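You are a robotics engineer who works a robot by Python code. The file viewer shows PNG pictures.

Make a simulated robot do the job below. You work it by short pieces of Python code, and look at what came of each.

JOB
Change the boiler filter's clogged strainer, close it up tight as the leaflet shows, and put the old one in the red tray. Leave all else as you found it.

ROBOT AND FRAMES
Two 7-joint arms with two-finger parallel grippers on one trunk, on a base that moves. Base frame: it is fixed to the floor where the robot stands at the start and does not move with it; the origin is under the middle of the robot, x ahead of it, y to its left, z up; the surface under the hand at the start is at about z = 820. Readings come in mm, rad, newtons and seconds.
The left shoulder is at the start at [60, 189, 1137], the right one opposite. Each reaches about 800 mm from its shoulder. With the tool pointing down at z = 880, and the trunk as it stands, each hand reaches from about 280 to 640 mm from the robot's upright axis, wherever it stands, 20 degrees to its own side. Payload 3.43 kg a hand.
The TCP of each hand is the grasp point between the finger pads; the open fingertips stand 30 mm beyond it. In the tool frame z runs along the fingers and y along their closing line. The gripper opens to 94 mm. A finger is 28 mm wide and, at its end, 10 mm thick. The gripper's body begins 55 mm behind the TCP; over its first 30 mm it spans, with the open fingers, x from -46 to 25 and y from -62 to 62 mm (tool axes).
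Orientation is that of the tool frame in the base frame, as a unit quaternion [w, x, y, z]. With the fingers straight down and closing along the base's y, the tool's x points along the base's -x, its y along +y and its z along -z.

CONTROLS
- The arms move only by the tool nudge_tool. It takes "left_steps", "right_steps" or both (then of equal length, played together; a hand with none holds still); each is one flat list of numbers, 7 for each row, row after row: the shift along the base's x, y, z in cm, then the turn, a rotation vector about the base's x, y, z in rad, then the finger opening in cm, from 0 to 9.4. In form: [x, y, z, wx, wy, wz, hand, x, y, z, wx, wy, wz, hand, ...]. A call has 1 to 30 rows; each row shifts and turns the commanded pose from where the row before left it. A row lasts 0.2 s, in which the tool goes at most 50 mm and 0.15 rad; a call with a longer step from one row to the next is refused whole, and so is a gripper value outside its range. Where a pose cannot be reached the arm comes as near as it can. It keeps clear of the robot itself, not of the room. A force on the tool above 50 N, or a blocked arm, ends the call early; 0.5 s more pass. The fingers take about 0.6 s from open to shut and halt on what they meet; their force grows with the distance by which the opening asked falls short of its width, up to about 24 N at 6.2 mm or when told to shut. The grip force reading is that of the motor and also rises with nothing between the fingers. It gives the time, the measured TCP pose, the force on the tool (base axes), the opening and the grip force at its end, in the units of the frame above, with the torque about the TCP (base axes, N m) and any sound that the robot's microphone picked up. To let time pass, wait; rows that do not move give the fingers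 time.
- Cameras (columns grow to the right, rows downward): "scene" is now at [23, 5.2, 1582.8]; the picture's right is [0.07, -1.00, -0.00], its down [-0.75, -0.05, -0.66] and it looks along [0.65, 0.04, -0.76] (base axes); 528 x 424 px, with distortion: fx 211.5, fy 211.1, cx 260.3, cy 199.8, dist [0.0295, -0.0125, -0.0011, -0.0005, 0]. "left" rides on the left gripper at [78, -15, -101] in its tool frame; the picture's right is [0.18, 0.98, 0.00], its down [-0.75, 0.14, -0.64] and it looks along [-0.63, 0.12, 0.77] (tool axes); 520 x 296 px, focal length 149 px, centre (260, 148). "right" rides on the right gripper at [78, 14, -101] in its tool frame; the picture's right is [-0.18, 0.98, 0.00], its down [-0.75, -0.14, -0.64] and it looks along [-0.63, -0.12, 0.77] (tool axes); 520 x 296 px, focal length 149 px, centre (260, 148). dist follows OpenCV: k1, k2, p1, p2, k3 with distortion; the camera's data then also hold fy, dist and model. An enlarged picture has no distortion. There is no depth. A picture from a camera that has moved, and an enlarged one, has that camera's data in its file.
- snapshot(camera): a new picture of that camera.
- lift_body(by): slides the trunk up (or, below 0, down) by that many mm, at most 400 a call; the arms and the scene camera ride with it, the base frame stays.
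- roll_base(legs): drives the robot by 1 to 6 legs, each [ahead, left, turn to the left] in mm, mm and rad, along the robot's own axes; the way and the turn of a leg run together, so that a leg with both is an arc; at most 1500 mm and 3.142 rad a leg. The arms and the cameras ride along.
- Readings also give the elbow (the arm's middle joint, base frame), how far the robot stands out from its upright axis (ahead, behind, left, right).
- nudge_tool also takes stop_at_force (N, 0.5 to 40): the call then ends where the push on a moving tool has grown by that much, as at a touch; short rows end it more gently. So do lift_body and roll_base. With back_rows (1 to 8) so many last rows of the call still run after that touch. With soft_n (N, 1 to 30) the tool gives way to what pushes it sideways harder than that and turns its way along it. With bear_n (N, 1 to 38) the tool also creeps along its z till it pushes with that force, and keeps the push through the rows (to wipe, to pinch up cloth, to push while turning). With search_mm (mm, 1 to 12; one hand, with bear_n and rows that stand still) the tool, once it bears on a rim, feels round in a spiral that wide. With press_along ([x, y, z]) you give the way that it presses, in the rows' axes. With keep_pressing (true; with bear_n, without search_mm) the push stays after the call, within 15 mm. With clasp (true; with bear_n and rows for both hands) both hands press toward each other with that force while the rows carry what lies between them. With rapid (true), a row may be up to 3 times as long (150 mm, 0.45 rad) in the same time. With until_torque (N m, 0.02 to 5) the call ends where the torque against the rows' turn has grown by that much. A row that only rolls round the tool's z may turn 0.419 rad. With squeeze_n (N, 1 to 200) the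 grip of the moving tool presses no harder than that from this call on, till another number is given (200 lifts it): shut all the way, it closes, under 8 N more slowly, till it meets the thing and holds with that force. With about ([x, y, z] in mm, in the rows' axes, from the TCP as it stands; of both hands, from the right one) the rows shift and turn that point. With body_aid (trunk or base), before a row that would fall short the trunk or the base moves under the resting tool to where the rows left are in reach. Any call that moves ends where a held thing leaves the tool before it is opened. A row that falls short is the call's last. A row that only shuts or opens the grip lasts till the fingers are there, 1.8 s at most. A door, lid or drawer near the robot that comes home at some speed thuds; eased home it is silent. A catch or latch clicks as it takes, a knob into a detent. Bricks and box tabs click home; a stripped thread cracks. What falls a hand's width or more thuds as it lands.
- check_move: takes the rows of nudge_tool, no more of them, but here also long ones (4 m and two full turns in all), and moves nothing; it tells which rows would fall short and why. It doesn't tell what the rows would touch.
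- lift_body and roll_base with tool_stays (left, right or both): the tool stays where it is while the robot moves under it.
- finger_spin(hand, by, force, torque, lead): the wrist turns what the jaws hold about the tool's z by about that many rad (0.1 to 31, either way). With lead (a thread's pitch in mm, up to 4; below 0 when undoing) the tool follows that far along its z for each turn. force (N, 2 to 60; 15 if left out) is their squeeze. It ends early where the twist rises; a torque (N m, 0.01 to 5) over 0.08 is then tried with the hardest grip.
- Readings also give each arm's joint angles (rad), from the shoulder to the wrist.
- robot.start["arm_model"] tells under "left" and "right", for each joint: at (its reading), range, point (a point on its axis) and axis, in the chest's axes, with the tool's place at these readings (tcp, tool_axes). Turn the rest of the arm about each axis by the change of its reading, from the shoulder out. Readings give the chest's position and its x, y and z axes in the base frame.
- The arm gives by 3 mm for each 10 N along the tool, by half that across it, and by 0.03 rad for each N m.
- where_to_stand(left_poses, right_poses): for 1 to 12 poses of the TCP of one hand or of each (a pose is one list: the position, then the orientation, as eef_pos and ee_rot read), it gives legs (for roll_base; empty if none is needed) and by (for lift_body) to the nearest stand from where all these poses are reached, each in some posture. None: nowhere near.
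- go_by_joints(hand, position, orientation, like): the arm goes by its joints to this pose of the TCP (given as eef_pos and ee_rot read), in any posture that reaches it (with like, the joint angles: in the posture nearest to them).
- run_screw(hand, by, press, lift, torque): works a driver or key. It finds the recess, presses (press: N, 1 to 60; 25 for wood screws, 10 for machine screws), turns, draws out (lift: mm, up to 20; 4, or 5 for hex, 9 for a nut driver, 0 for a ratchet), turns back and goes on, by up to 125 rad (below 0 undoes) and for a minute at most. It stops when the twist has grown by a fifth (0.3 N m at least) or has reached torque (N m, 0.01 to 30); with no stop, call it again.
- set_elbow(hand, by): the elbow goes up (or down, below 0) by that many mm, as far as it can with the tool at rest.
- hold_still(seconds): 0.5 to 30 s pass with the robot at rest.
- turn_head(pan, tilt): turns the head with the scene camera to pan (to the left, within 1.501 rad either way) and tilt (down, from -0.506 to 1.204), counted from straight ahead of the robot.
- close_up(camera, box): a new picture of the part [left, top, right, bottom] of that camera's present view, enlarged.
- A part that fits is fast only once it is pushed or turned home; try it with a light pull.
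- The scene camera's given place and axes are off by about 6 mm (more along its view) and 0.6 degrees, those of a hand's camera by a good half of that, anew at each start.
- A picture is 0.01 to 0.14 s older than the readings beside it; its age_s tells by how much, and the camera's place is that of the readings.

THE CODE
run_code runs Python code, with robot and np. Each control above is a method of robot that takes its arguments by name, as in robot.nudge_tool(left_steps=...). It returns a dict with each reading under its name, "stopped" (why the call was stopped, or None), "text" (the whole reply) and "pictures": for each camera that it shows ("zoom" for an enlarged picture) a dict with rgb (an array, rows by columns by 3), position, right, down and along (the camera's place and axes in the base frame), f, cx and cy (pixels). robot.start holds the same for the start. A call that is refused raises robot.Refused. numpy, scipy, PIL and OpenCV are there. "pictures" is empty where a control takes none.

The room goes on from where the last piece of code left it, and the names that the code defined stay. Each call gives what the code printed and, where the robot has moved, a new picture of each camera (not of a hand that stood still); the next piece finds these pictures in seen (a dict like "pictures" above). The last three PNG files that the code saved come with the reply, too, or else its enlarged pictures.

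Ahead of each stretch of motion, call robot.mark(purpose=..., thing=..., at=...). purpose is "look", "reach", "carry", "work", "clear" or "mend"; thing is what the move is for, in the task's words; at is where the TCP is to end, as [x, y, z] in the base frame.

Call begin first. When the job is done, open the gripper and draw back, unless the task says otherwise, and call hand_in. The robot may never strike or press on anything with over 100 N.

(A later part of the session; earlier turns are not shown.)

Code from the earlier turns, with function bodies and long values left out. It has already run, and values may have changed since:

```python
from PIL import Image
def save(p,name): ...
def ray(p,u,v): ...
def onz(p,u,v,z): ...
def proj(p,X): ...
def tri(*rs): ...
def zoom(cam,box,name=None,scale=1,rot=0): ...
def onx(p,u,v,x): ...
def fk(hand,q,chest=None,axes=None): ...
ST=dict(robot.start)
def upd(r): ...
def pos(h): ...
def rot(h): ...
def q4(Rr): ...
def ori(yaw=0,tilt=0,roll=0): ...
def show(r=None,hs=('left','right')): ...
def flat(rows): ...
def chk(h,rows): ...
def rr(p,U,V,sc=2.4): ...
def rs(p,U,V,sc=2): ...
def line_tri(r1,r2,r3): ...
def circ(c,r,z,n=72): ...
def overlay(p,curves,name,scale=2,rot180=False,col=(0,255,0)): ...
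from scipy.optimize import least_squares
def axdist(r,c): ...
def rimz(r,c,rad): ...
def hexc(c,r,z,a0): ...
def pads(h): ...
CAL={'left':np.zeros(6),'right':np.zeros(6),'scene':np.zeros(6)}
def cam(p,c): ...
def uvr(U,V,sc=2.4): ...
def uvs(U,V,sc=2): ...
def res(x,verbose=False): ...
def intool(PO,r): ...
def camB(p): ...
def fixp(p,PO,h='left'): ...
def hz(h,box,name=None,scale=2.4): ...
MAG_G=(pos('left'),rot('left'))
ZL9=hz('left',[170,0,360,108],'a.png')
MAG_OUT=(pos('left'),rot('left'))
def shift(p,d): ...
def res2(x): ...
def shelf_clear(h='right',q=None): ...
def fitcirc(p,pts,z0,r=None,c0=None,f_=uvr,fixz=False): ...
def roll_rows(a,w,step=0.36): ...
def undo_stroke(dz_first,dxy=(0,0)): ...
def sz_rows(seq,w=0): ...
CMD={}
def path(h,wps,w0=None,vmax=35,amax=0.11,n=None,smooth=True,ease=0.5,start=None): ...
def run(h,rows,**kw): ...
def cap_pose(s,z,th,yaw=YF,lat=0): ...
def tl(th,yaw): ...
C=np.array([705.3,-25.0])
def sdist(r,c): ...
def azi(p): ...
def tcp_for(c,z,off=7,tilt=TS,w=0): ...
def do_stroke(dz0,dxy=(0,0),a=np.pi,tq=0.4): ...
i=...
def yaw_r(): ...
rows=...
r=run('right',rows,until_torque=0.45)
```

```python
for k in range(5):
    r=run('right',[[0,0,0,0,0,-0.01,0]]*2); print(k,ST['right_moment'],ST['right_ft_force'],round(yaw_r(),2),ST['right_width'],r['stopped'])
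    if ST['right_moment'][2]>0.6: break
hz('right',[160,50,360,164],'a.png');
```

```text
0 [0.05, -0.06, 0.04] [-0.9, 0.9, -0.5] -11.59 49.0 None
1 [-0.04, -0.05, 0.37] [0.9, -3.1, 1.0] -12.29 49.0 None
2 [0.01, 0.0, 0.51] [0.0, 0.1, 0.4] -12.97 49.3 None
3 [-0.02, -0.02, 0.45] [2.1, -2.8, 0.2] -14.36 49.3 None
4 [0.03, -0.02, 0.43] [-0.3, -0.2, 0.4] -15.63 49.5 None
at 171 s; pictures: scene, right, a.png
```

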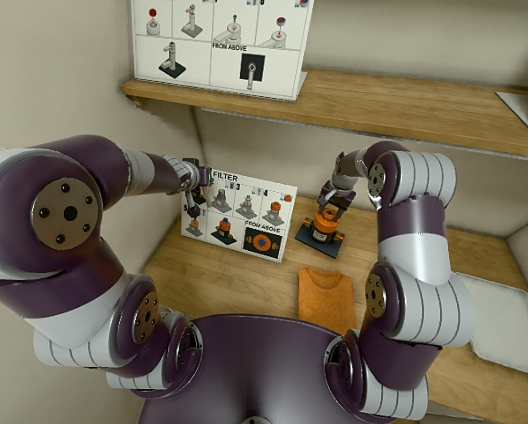

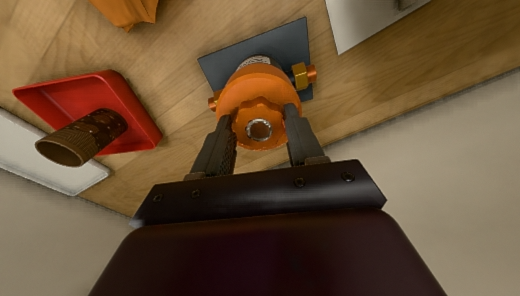

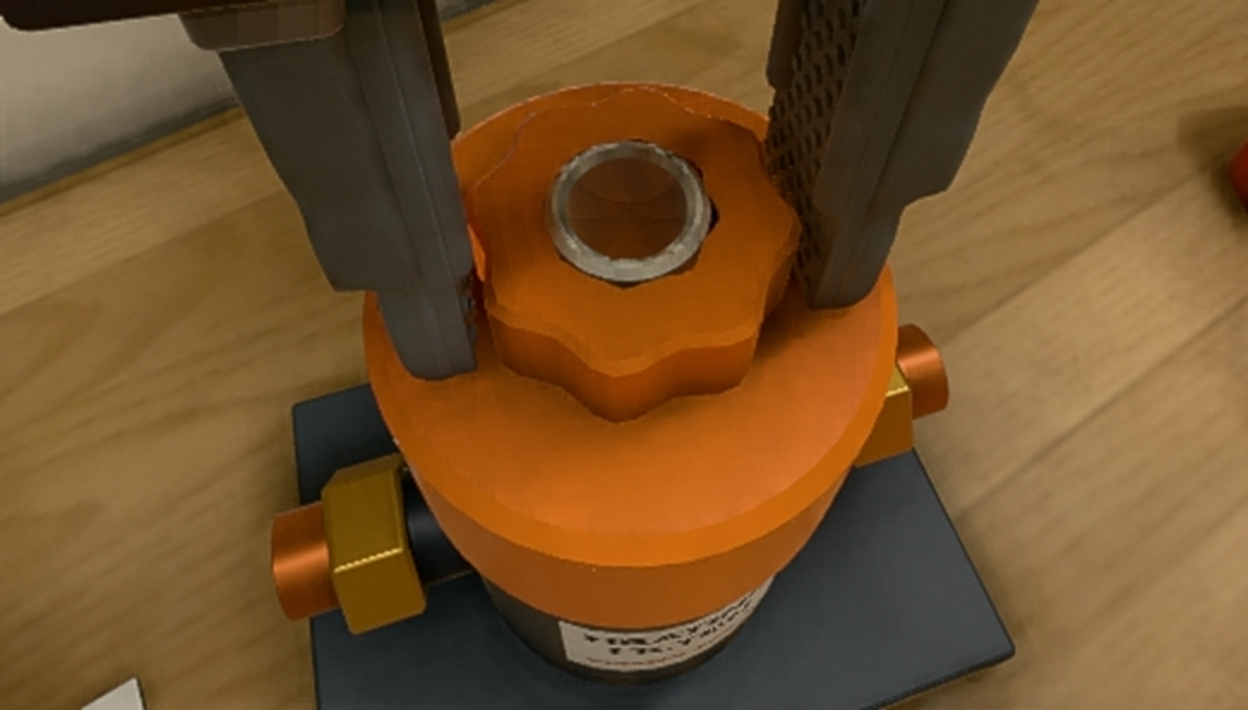

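```python
tgR=np.array([610,-228,1045.])
robot.mark(purpose='clear',thing='cap of the boiler filter',at=tgR.tolist())
r=run('right',[[0,0,0,0,0,0,6.8]])
CMD['right']=(pos('right'),rot('right')); p0,R0=CMD['right']
rows=path('right',[(p0+[-22,2,11],R0,75),([640,-55,1032],ori(-0.2),88),(tgR,ori(-0.1),94)],w0=68,vmax=28)
r=chk('right',rows)
if 'every row' in r['text']:
    r=run('right',rows); show(r)
    ZS11=cam(zoom('scene',[295,180,365,250],'b.png',2),CAL['scene'])
    ZR30=hz('right',[370,80,500,180],'a.png')
```

```text
{'right_mean force': [-0.15, -0.33, -0.2]}
every row is in reach
stopped: None
left pos [ 557.   369.3 1150.1] z-axis [ 0.673  0.256 -0.694] y-axis [-0.361  0.933 -0.006] w 30.4 gf 24.2 F [-0.5, 0.0, -1.5] M [-0.01, 0.02, -0.02] 
   q [0.065, 0.082, -0.096, 2.351, -0.737, 0.0, 0.745] elbow [210.3, 239.0, 1453.5]
right pos [ 610.3 -228.5 1044.4] z-axis [ 0.002  0.002 -1.   ] y-axis [0.104 0.995 0.002] w 91.0 gf 0.0 F [0.2, 0.7, 0.0] M [0.01, 0.0, 0.01] 
   q [0.565, 0.047, 0.513, 1.772, 0.005, 0.808, -0.164] elbow [396.0, -171.9, 1411.5]
chest [168.0, 24.4, 1136.7] base [168.6, 26.4, 0.303] t 174.6
at 175 s; pictures: scene, right, b.png, a.png
```

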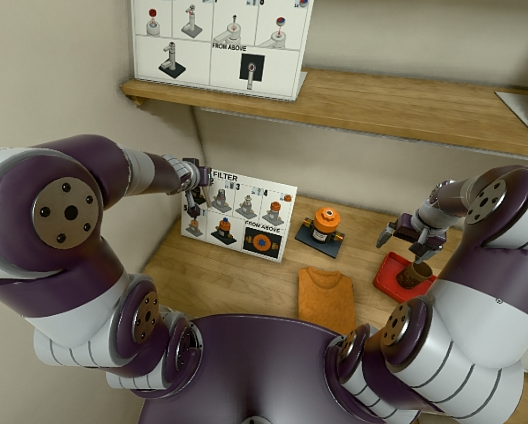

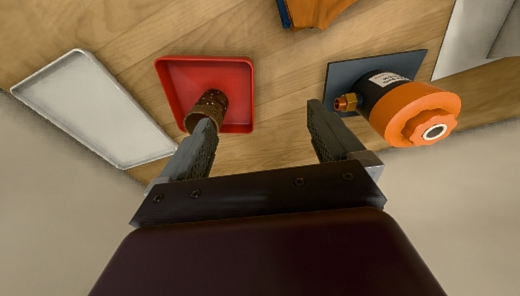

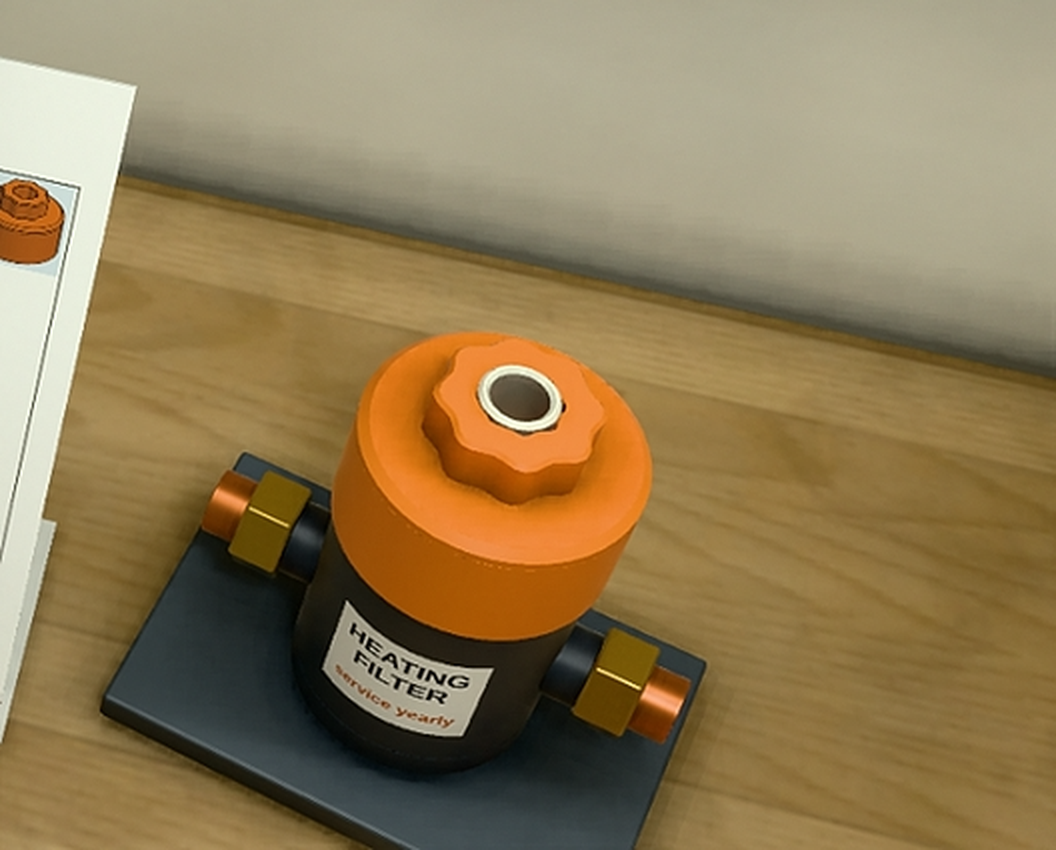

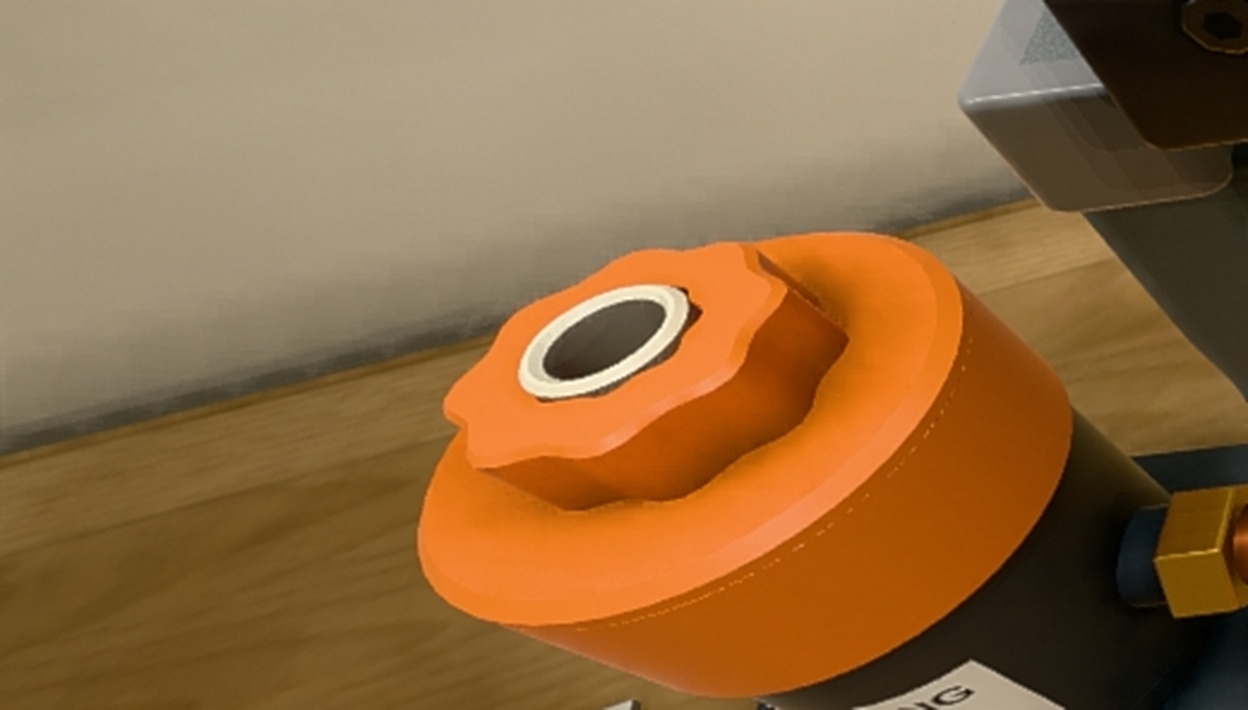

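```python
ZL11=hz('left',[170,0,360,108])
im=Image.blend(Image.fromarray(ZL9['rgb']),Image.fromarray(ZL11['rgb']),0.5).rotate(180).resize((1248,710),Image.LANCZOS); im.save('c.png')
CMD['left']=(np.array([556,369.7,1149.6]),rot('left'))
MO=np.array([696.0,-23.0,1152.]); 
rows=path('left',[([575,220,1153],ori(0.0,0.8),0),([590,45,1158],ori(-0.25,0.8),0),(MO,MAG_OUT[1],0)],w0=0,vmax=30)
r=chk('left',rows); print(len(rows))
```

```text
every row is in reach
20
at 175 s; pictures: scene, c.png
```

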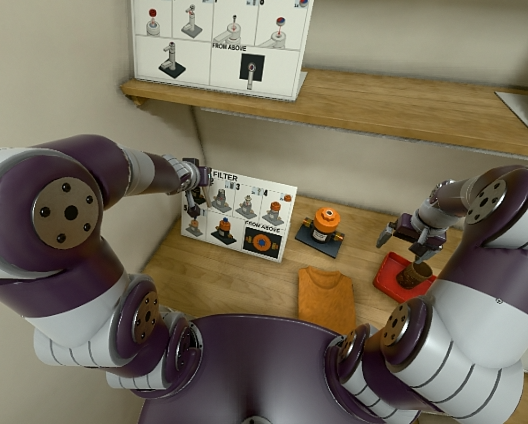

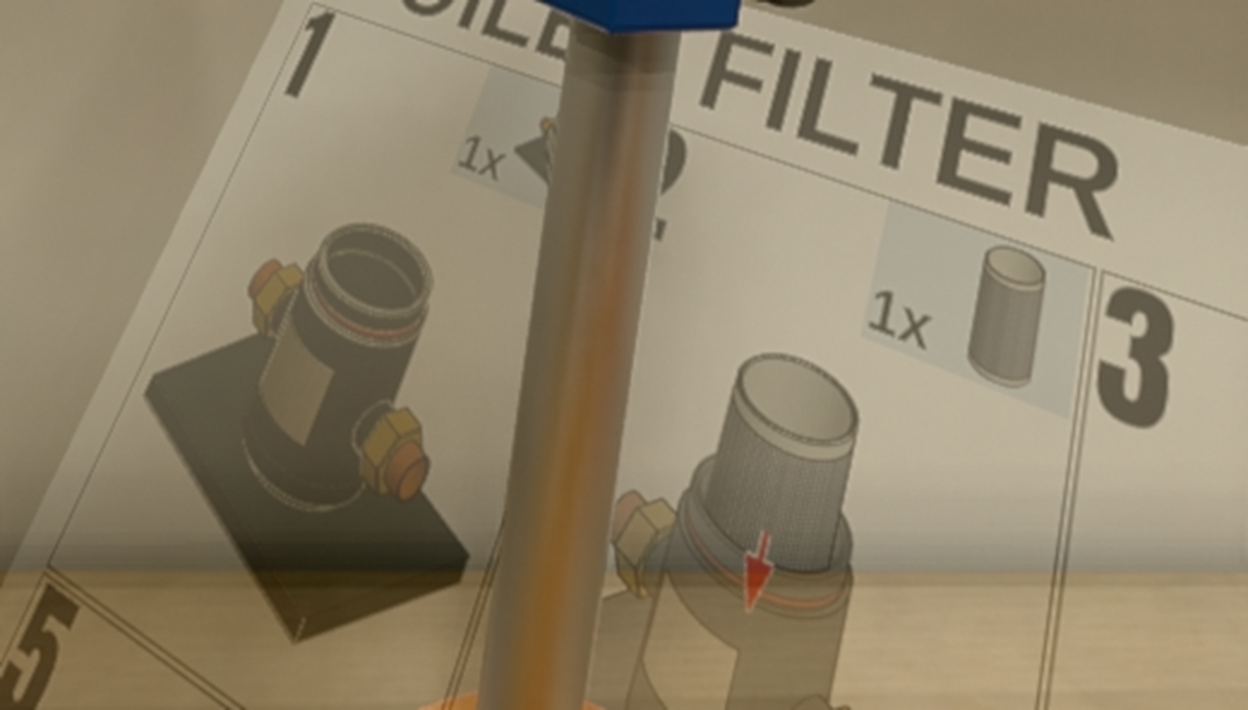

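```python
MO=np.array([696.0,-23.2,1144.])
rows=path('left',[([575,220,1153],ori(0.0,0.8),0),([590,45,1158],ori(-0.25,0.8),0),(MO+[-12,2,10],MAG_OUT[1],0),(MO,MAG_OUT[1],0)],w0=0,vmax=30)
robot.mark(purpose='carry',thing='magnet rod of the boiler filter',at=MAG_G[0].tolist())
r=run('left',rows); show(r,['left']); print(shelf_clear('left'))
ZS12=cam(zoom('scene',[305,185,349,229],'b.png',2),CAL['scene'])
ZR31=hz('right',[390,110,500,172],'a.png')
```

```text
stopped: None
left pos [ 695.   -22.6 1143. ] z-axis [ 0.707 -0.12  -0.697] y-axis [0.173 0.985 0.006] w 30.4 gf 24.5 F [0.1, 0.6, -2.7] M [0.0, 0.03, 0.03] 
   q [-0.826, 0.471, 0.103, 1.522, -0.759, 0.374, 0.97] elbow [332.1, 127.3, 1394.5]
chest [168.7, 24.0, 1136.1] base [168.6, 26.4, 0.303] t 179.8
[(109.3, 1.0), (136.3, 1.0), (104.8, 1.0)]
at 180 s; pictures: scene, left, b.png, a.png
```

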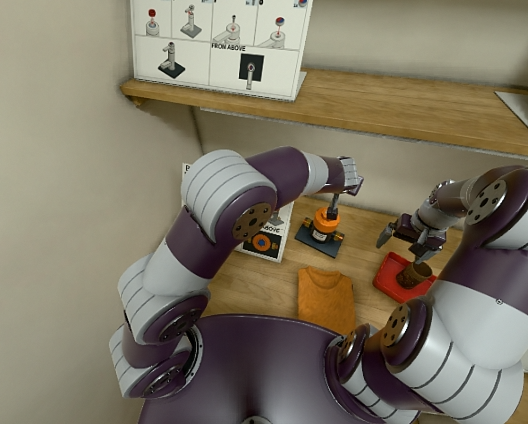

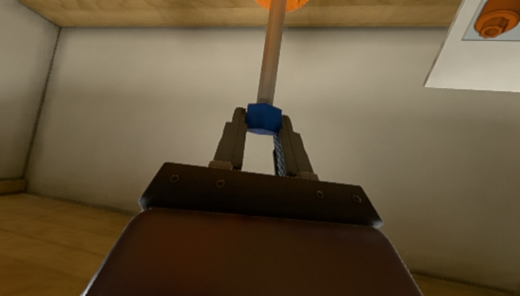

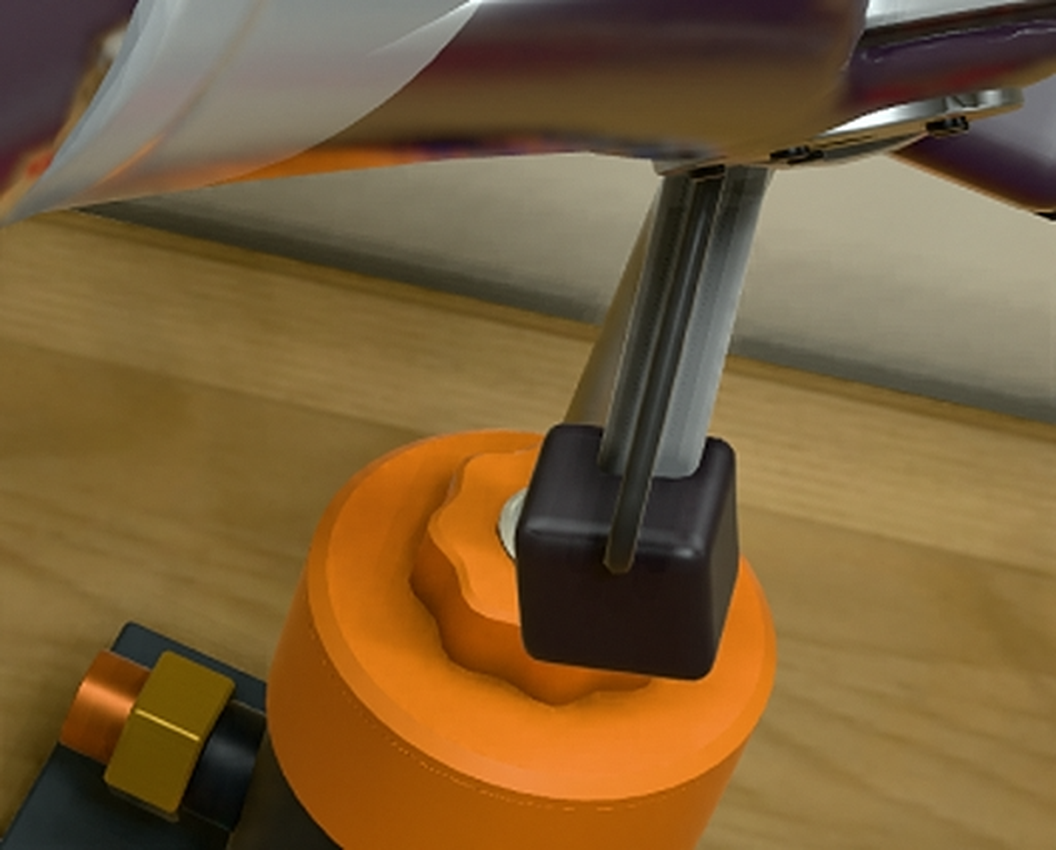

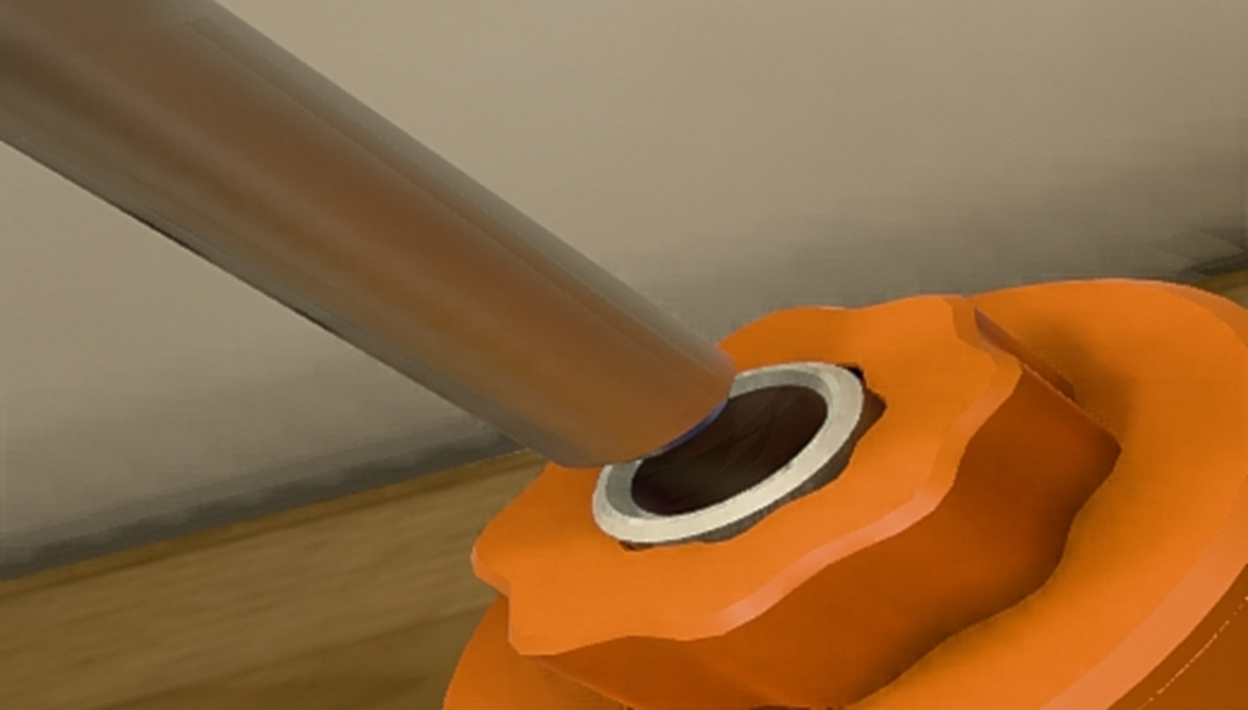

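```python
def off(p,f_,a,b): 
    d=[sdist(f_(p,*a),C),sdist(f_(p,*b),C)]; o,dd=f_(p,*a); return (d[0]+d[1])/2,abs(d[0]-d[1])/2
print('rod low',off(ZR31,rr,(540,455),(722,346)),'rod high',off(ZR31,rr,(0,141),(214,0)))
g=fitcirc(ZR31,[(593,503),(610,535),(660,542),(740,520),(820,470),(858,425),(858,380),(810,362),(750,371),(603,470)],988.5,fixz=True); print('ring',g)
o=ZR31['position']; d=np.r_[C-o[:2]]; n=np.array([-d[1],d[0]])/np.linalg.norm(d); print('n',n,'ring off',(g[0][:2]-C)@n)
print('tip z',rimz(rr(ZR31,665,446),g[0][:2],8))
ZL12=hz('left',[235,0,323,50],'a.png')
```

```text
rod low (np.float64(1.8917323260327463), np.float64(8.136209723709083)) rod high (np.float64(1.6569373222523374), np.float64(8.031215965009736))
ring (array([705.372, -23.461,  12.209]), np.float64(0.20075540947764203))
n [-0.733  0.68 ] ring off 0.9940260504921634
tip z 997.4740548269267
at 180 s; pictures: a.png
```

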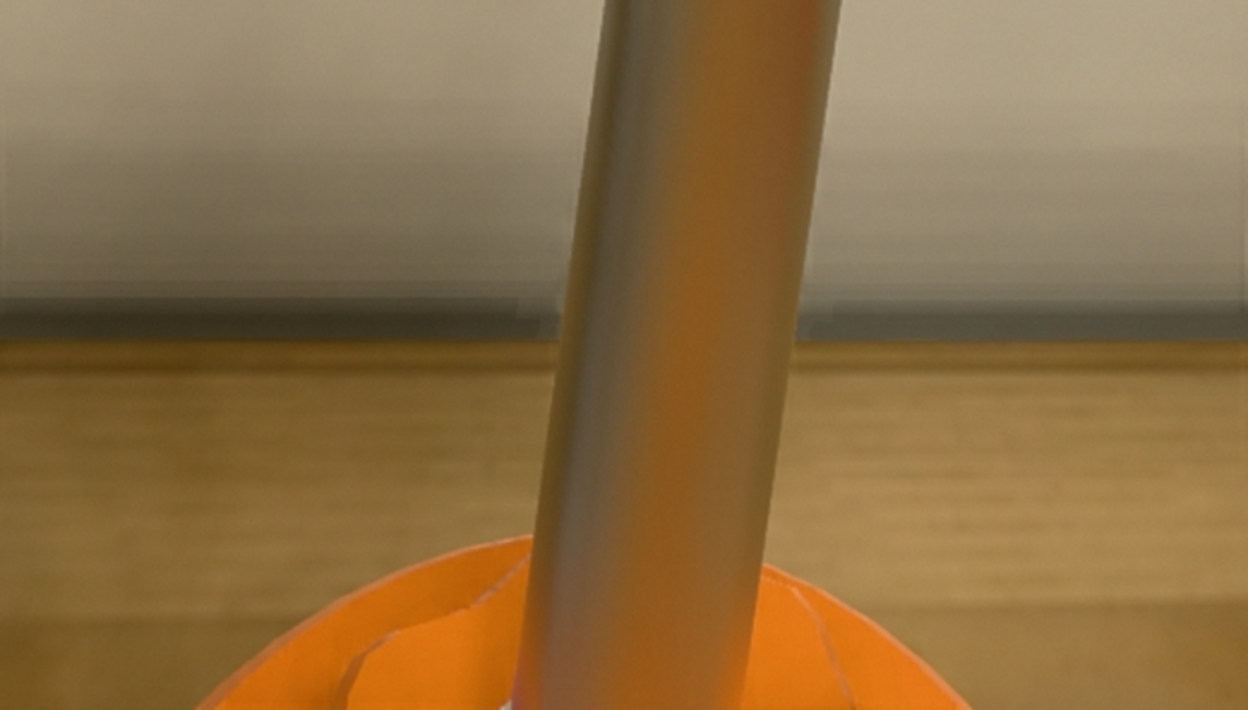

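```python
arc=[(197,710),(262,652),(330,605),(440,558),(530,535),(765,565),(830,595),(880,627),(970,708)]
g=least_squares(lambda x:[np.linalg.norm(onz(ZL12,*uvr(*uv),x[2])[:2]-x[:2])-42.8 for uv in arc],[705,-25,966]); print(g.x,g.fun)
o=ZL12['position']; d=np.r_[C-o[:2]]; n2=np.array([-d[1],d[0]])/np.linalg.norm(d)
e2=off(ZL12,rr,(513,700),(742,700))[0]-(g.x[:2]-C)@n2; print('front offset',e2,n2)
e=np.linalg.solve(np.array([n,n2]),[0.9,e2-0.3]); print('rod minus hole',e)
```

```text
[704.622 -24.304 965.158] [-0.035  0.013  0.089 -0.136  0.089 -0.057  0.018  0.023 -0.006]
front offset 0.7119654425837241 [0.066 0.998]
rod minus hole [-0.796  0.465]
at 180 s; pictures: none, as the robot has not moved
```

```python
robot.mark(purpose='work',thing='magnet rod of the boiler filter',at=MAG_G[0].tolist())
rows=[[0.04,-0.025,-0.25,0,0,0,0]]*2+[[0,0,-0.25,0,0,0,0]]*4+[[0,0,-0.4,0,0,0,0]]*4
r=run('left',rows,stop_at_force=4); show(r,['left'])
hz('right',[390,110,500,172],'a.png');
```

```text
stopped: None
left pos [ 696.2  -25.5 1112.2] z-axis [ 0.706 -0.119 -0.698] y-axis [0.171 0.985 0.005] w 30.4 gf 23.7 F [-0.5, -0.2, -1.9] M [0.0, 0.02, 0.0] 
   q [-0.826, 0.475, 0.19, 1.511, -0.923, 0.319, 1.147] elbow [338.8, 122.6, 1382.0]
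chest [168.8, 24.0, 1136.1] base [168.6, 26.4, 0.303] t 182.3
at 182 s; pictures: scene, left, a.png
```

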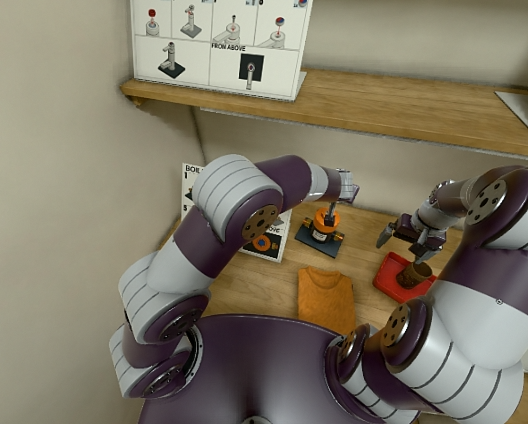

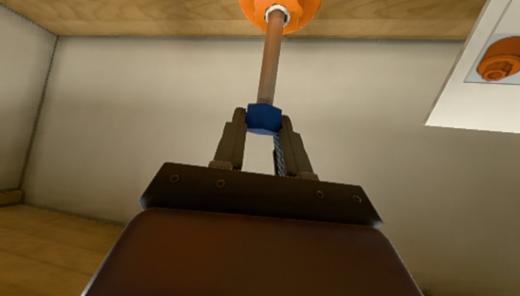

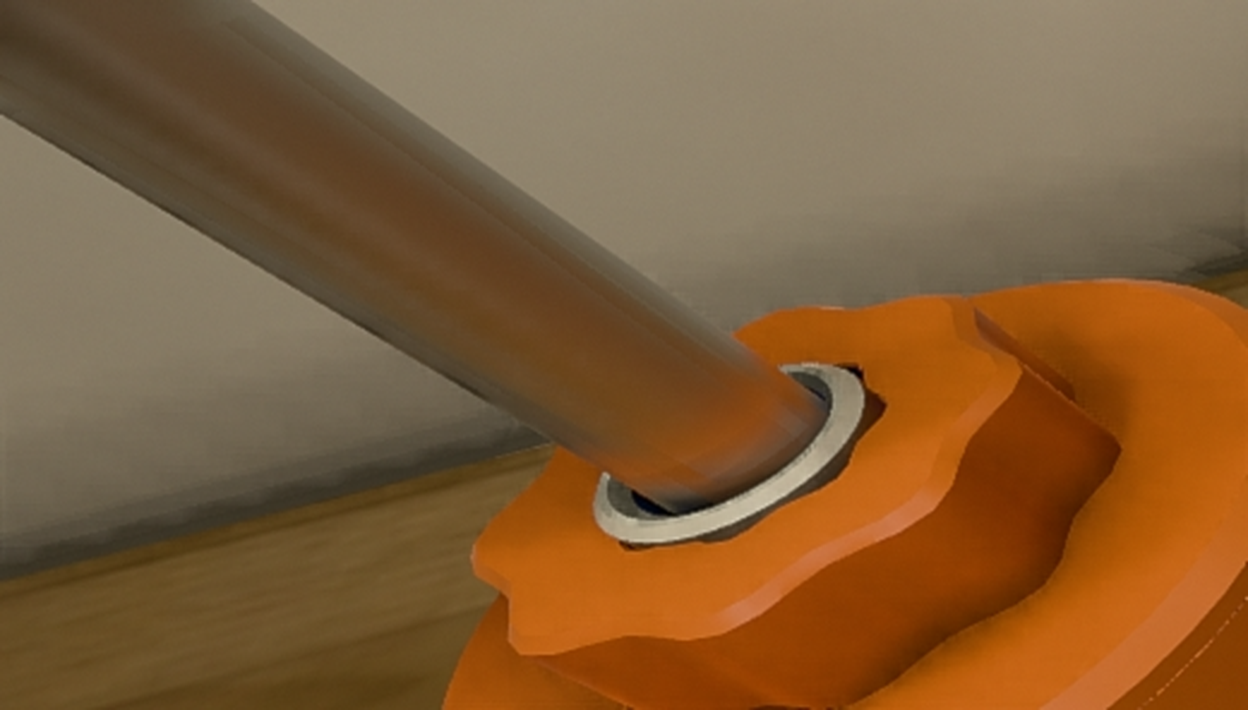

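```python
r=run('left',[[0,0,-z,0,0,0,0] for z in (0.6,0.9,1.1,1.2,1.2,1.2,1.1,0.8)]); show(r,['left'])
if not r['stopped'] and np.linalg.norm(np.array(ST['left_ft_force'])-[0,0,-2])<5:
    r=run('left',[[0,0,-0.3,0,0,0,0]]*2+[[0,0,-0.15,0,0,0,0]]*7,stop_at_force=5); show(r,['left'])
hz('right',[390,100,500,172],'a.png')
ZL13=hz('left',[185,65,335,150],'b.png')
```

```text
stopped: None
left pos [ 697.2  -23.7 1031.3] z-axis [ 0.707 -0.119 -0.697] y-axis [0.171 0.985 0.005] w 30.4 gf 24.1 F [-0.5, -0.8, -1.7] M [0.01, 0.0, 0.01] 
   q [-0.824, 0.426, 0.593, 1.307, -1.395, 0.257, 1.635] elbow [358.7, 112.4, 1334.4]
chest [168.8, 24.0, 1136.1] base [168.6, 26.4, 0.303] t 184.4
{'stopped in row 9 (left hand)': "the force on the tool changed by as much as was asked; the commanded pose now lies on the row's line, as far along as the tool got"}
stopped: stopped in row 9 (left hand): the force on the tool changed by as much as was asked; the commanded pose now lies on the row's line, as far along as the tool got
left pos [ 696.4  -24.2 1020.3] z-axis [ 0.71  -0.121 -0.694] y-axis [0.172 0.985 0.004] w 30.4 gf 24.0 F [1.1, 0.3, 0.4] M [0.02, 0.0, 0.0] 
   q [-0.824, 0.414, 0.67, 1.255, -1.45, 0.257, 1.695] elbow [355.7, 112.5, 1325.7]
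chest [168.6, 24.1, 1136.1] base [168.6, 26.4, 0.303] t 186.6
at 187 s; pictures: scene, left, a.png, b.png
```

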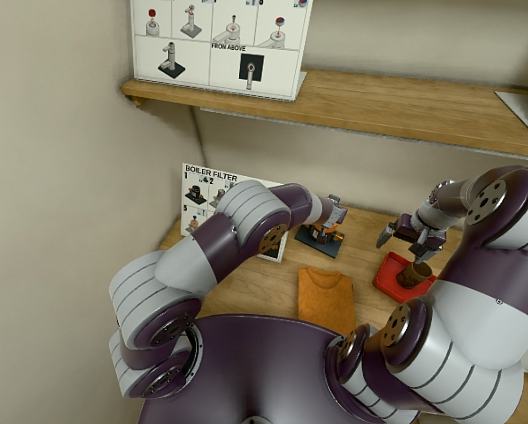

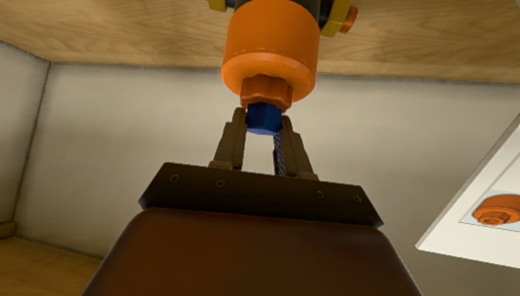

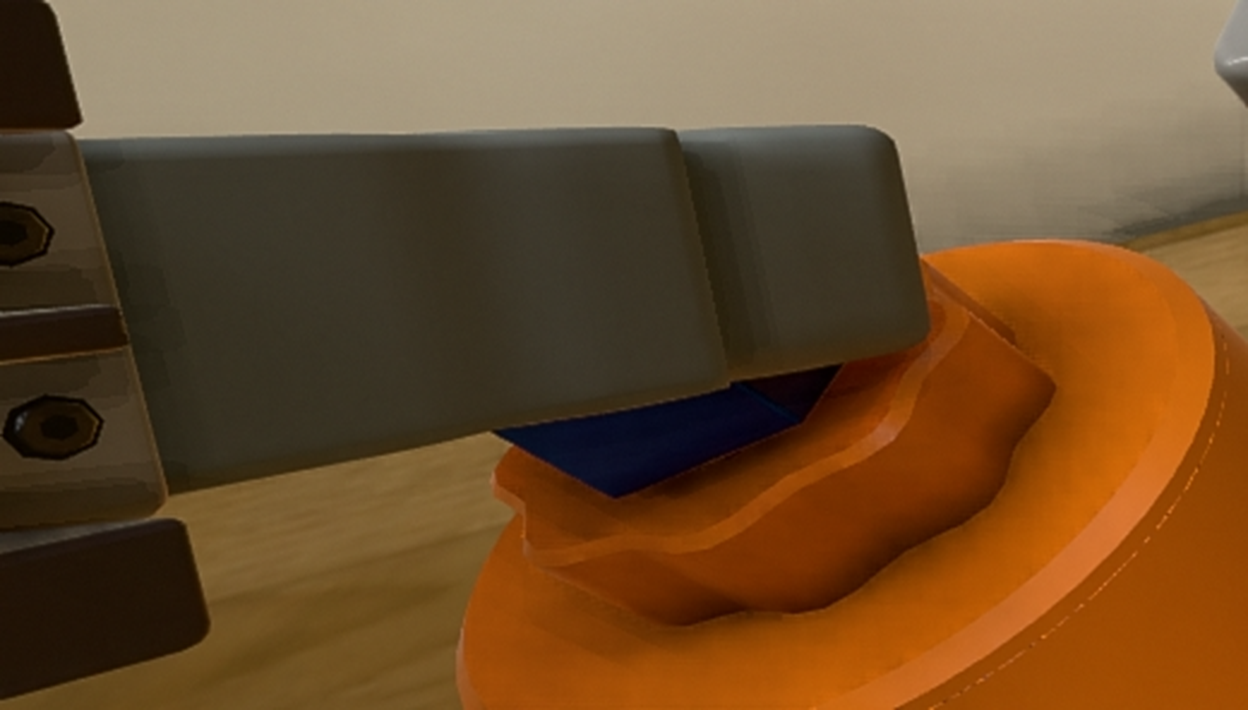

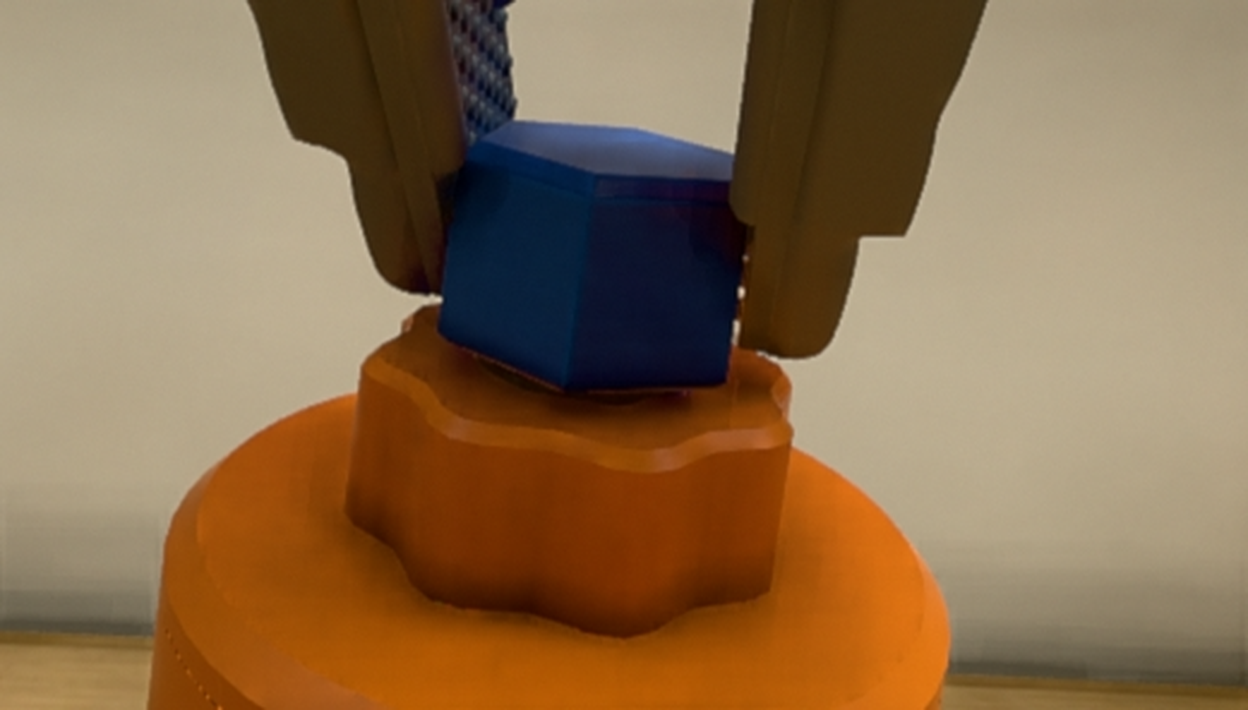

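```python
CMD['left']=(pos('left'),rot('left')); p0,R0=CMD['left']; tL=R0.apply([0,0,1])
tg=np.array([580,20,1125.])
robot.mark(purpose='clear',thing='magnet rod of the boiler filter',at=tg.tolist())
r=run('left',[[0,0,0,0,0,0,5.0]])
rows=path('left',[(p0-50*tL,R0,70),(tg,ori(-0.3,0.8),94)],w0=50,vmax=25)
r=chk('left',rows)
if 'every row' in r['text']:
    r=run('left',np.vstack([rows,[[0,0,0,0,0,0,9.4]]])); show(r)
    hz('right',[340,30,500,172],'a.png')
    hz('left',[170,0,370,113],'b.png')
    zoom('scene',[280,190,460,335],'c.png',2)
```

```text
{'left_mean force': [0.34, 0.01, 0.26]}
every row is in reach
stopped: None
left pos [ 578.7   20.8 1124.9] z-axis [ 0.684 -0.209 -0.698] y-axis [0.294 0.956 0.001] w 91.6 gf 0.1 F [-0.3, 0.6, -0.4] M [-0.04, 0.0, 0.0] 
   q [-0.833, -0.073, 0.517, 1.862, -1.276, 0.175, 1.436] elbow [243.6, 177.9, 1422.0]
right pos [ 610.1 -228.6 1045.2] z-axis [ 0.002  0.002 -1.   ] y-axis [0.104 0.995 0.002] w 91.0 gf 0.1 F [0.0, -0.6, 1.2] M [0.01, 0.0, 0.01] 
   q [0.565, 0.045, 0.515, 1.773, 0.003, 0.806, -0.164] elbow [395.8, -170.6, 1410.2]
chest [168.2, 24.2, 1136.1] base [168.6, 26.4, 0.303] t 189.8
at 190 s; pictures: scene, left, a.png, b.png, c.png
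```

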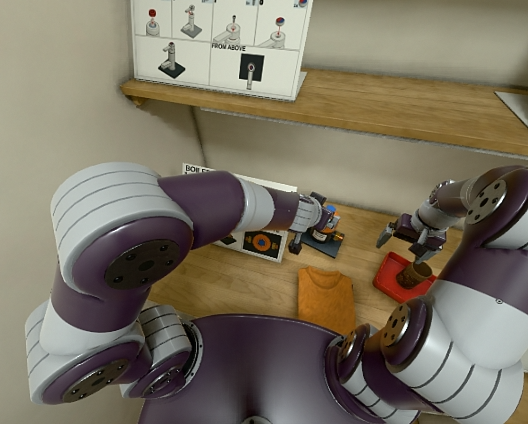

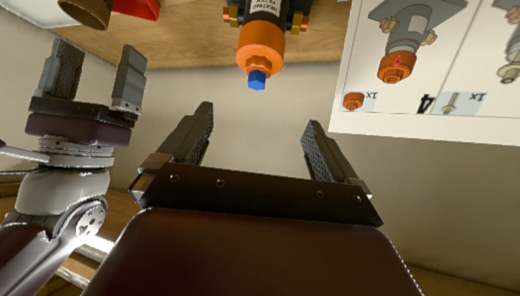

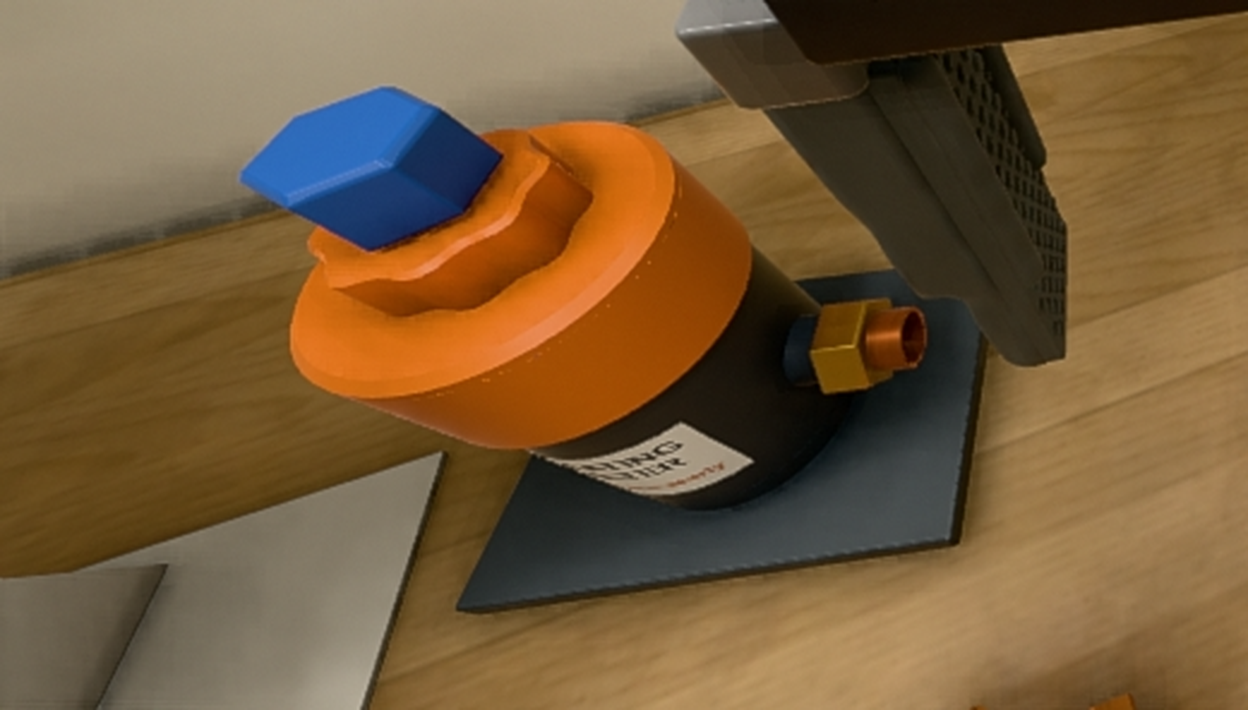

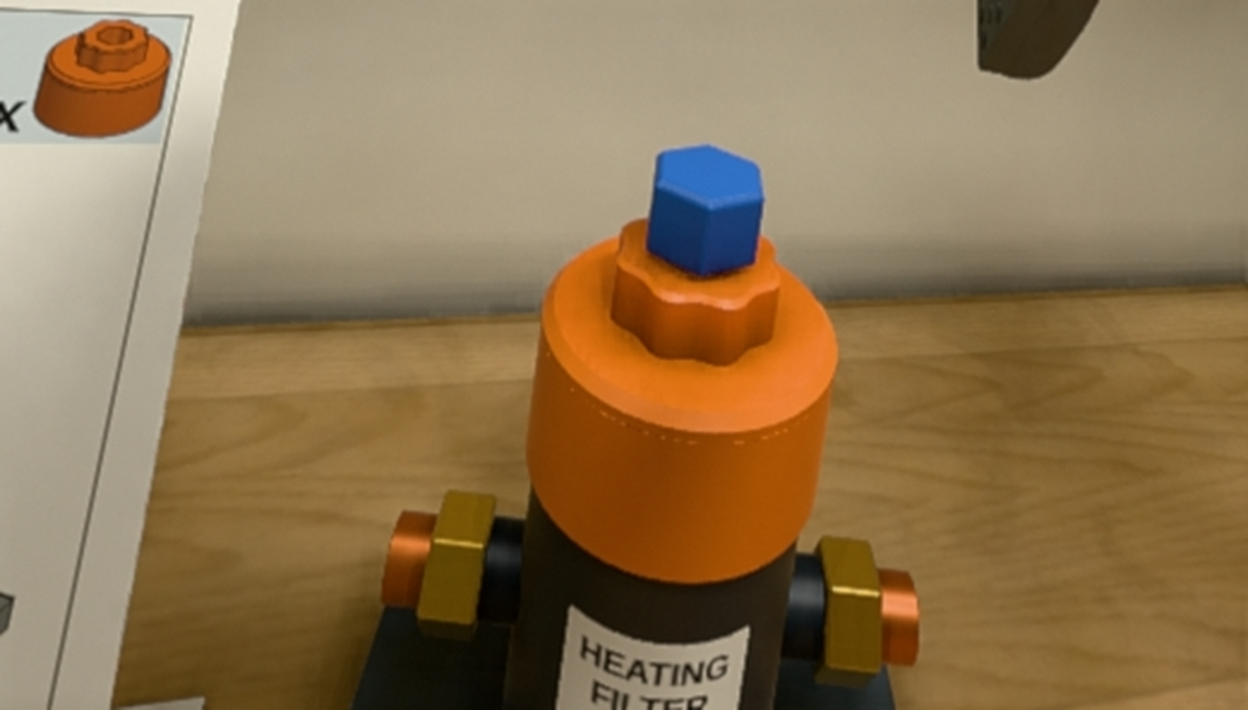

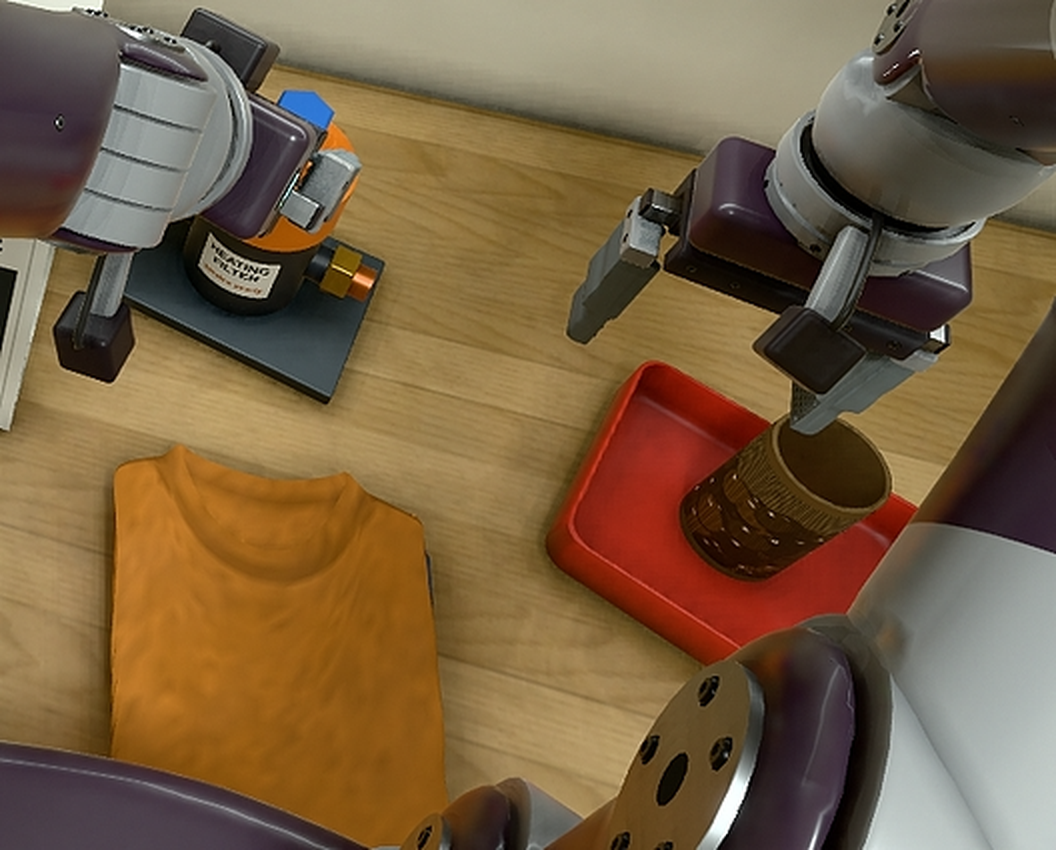

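Request:
hand_in()

```text
Handed in.
```

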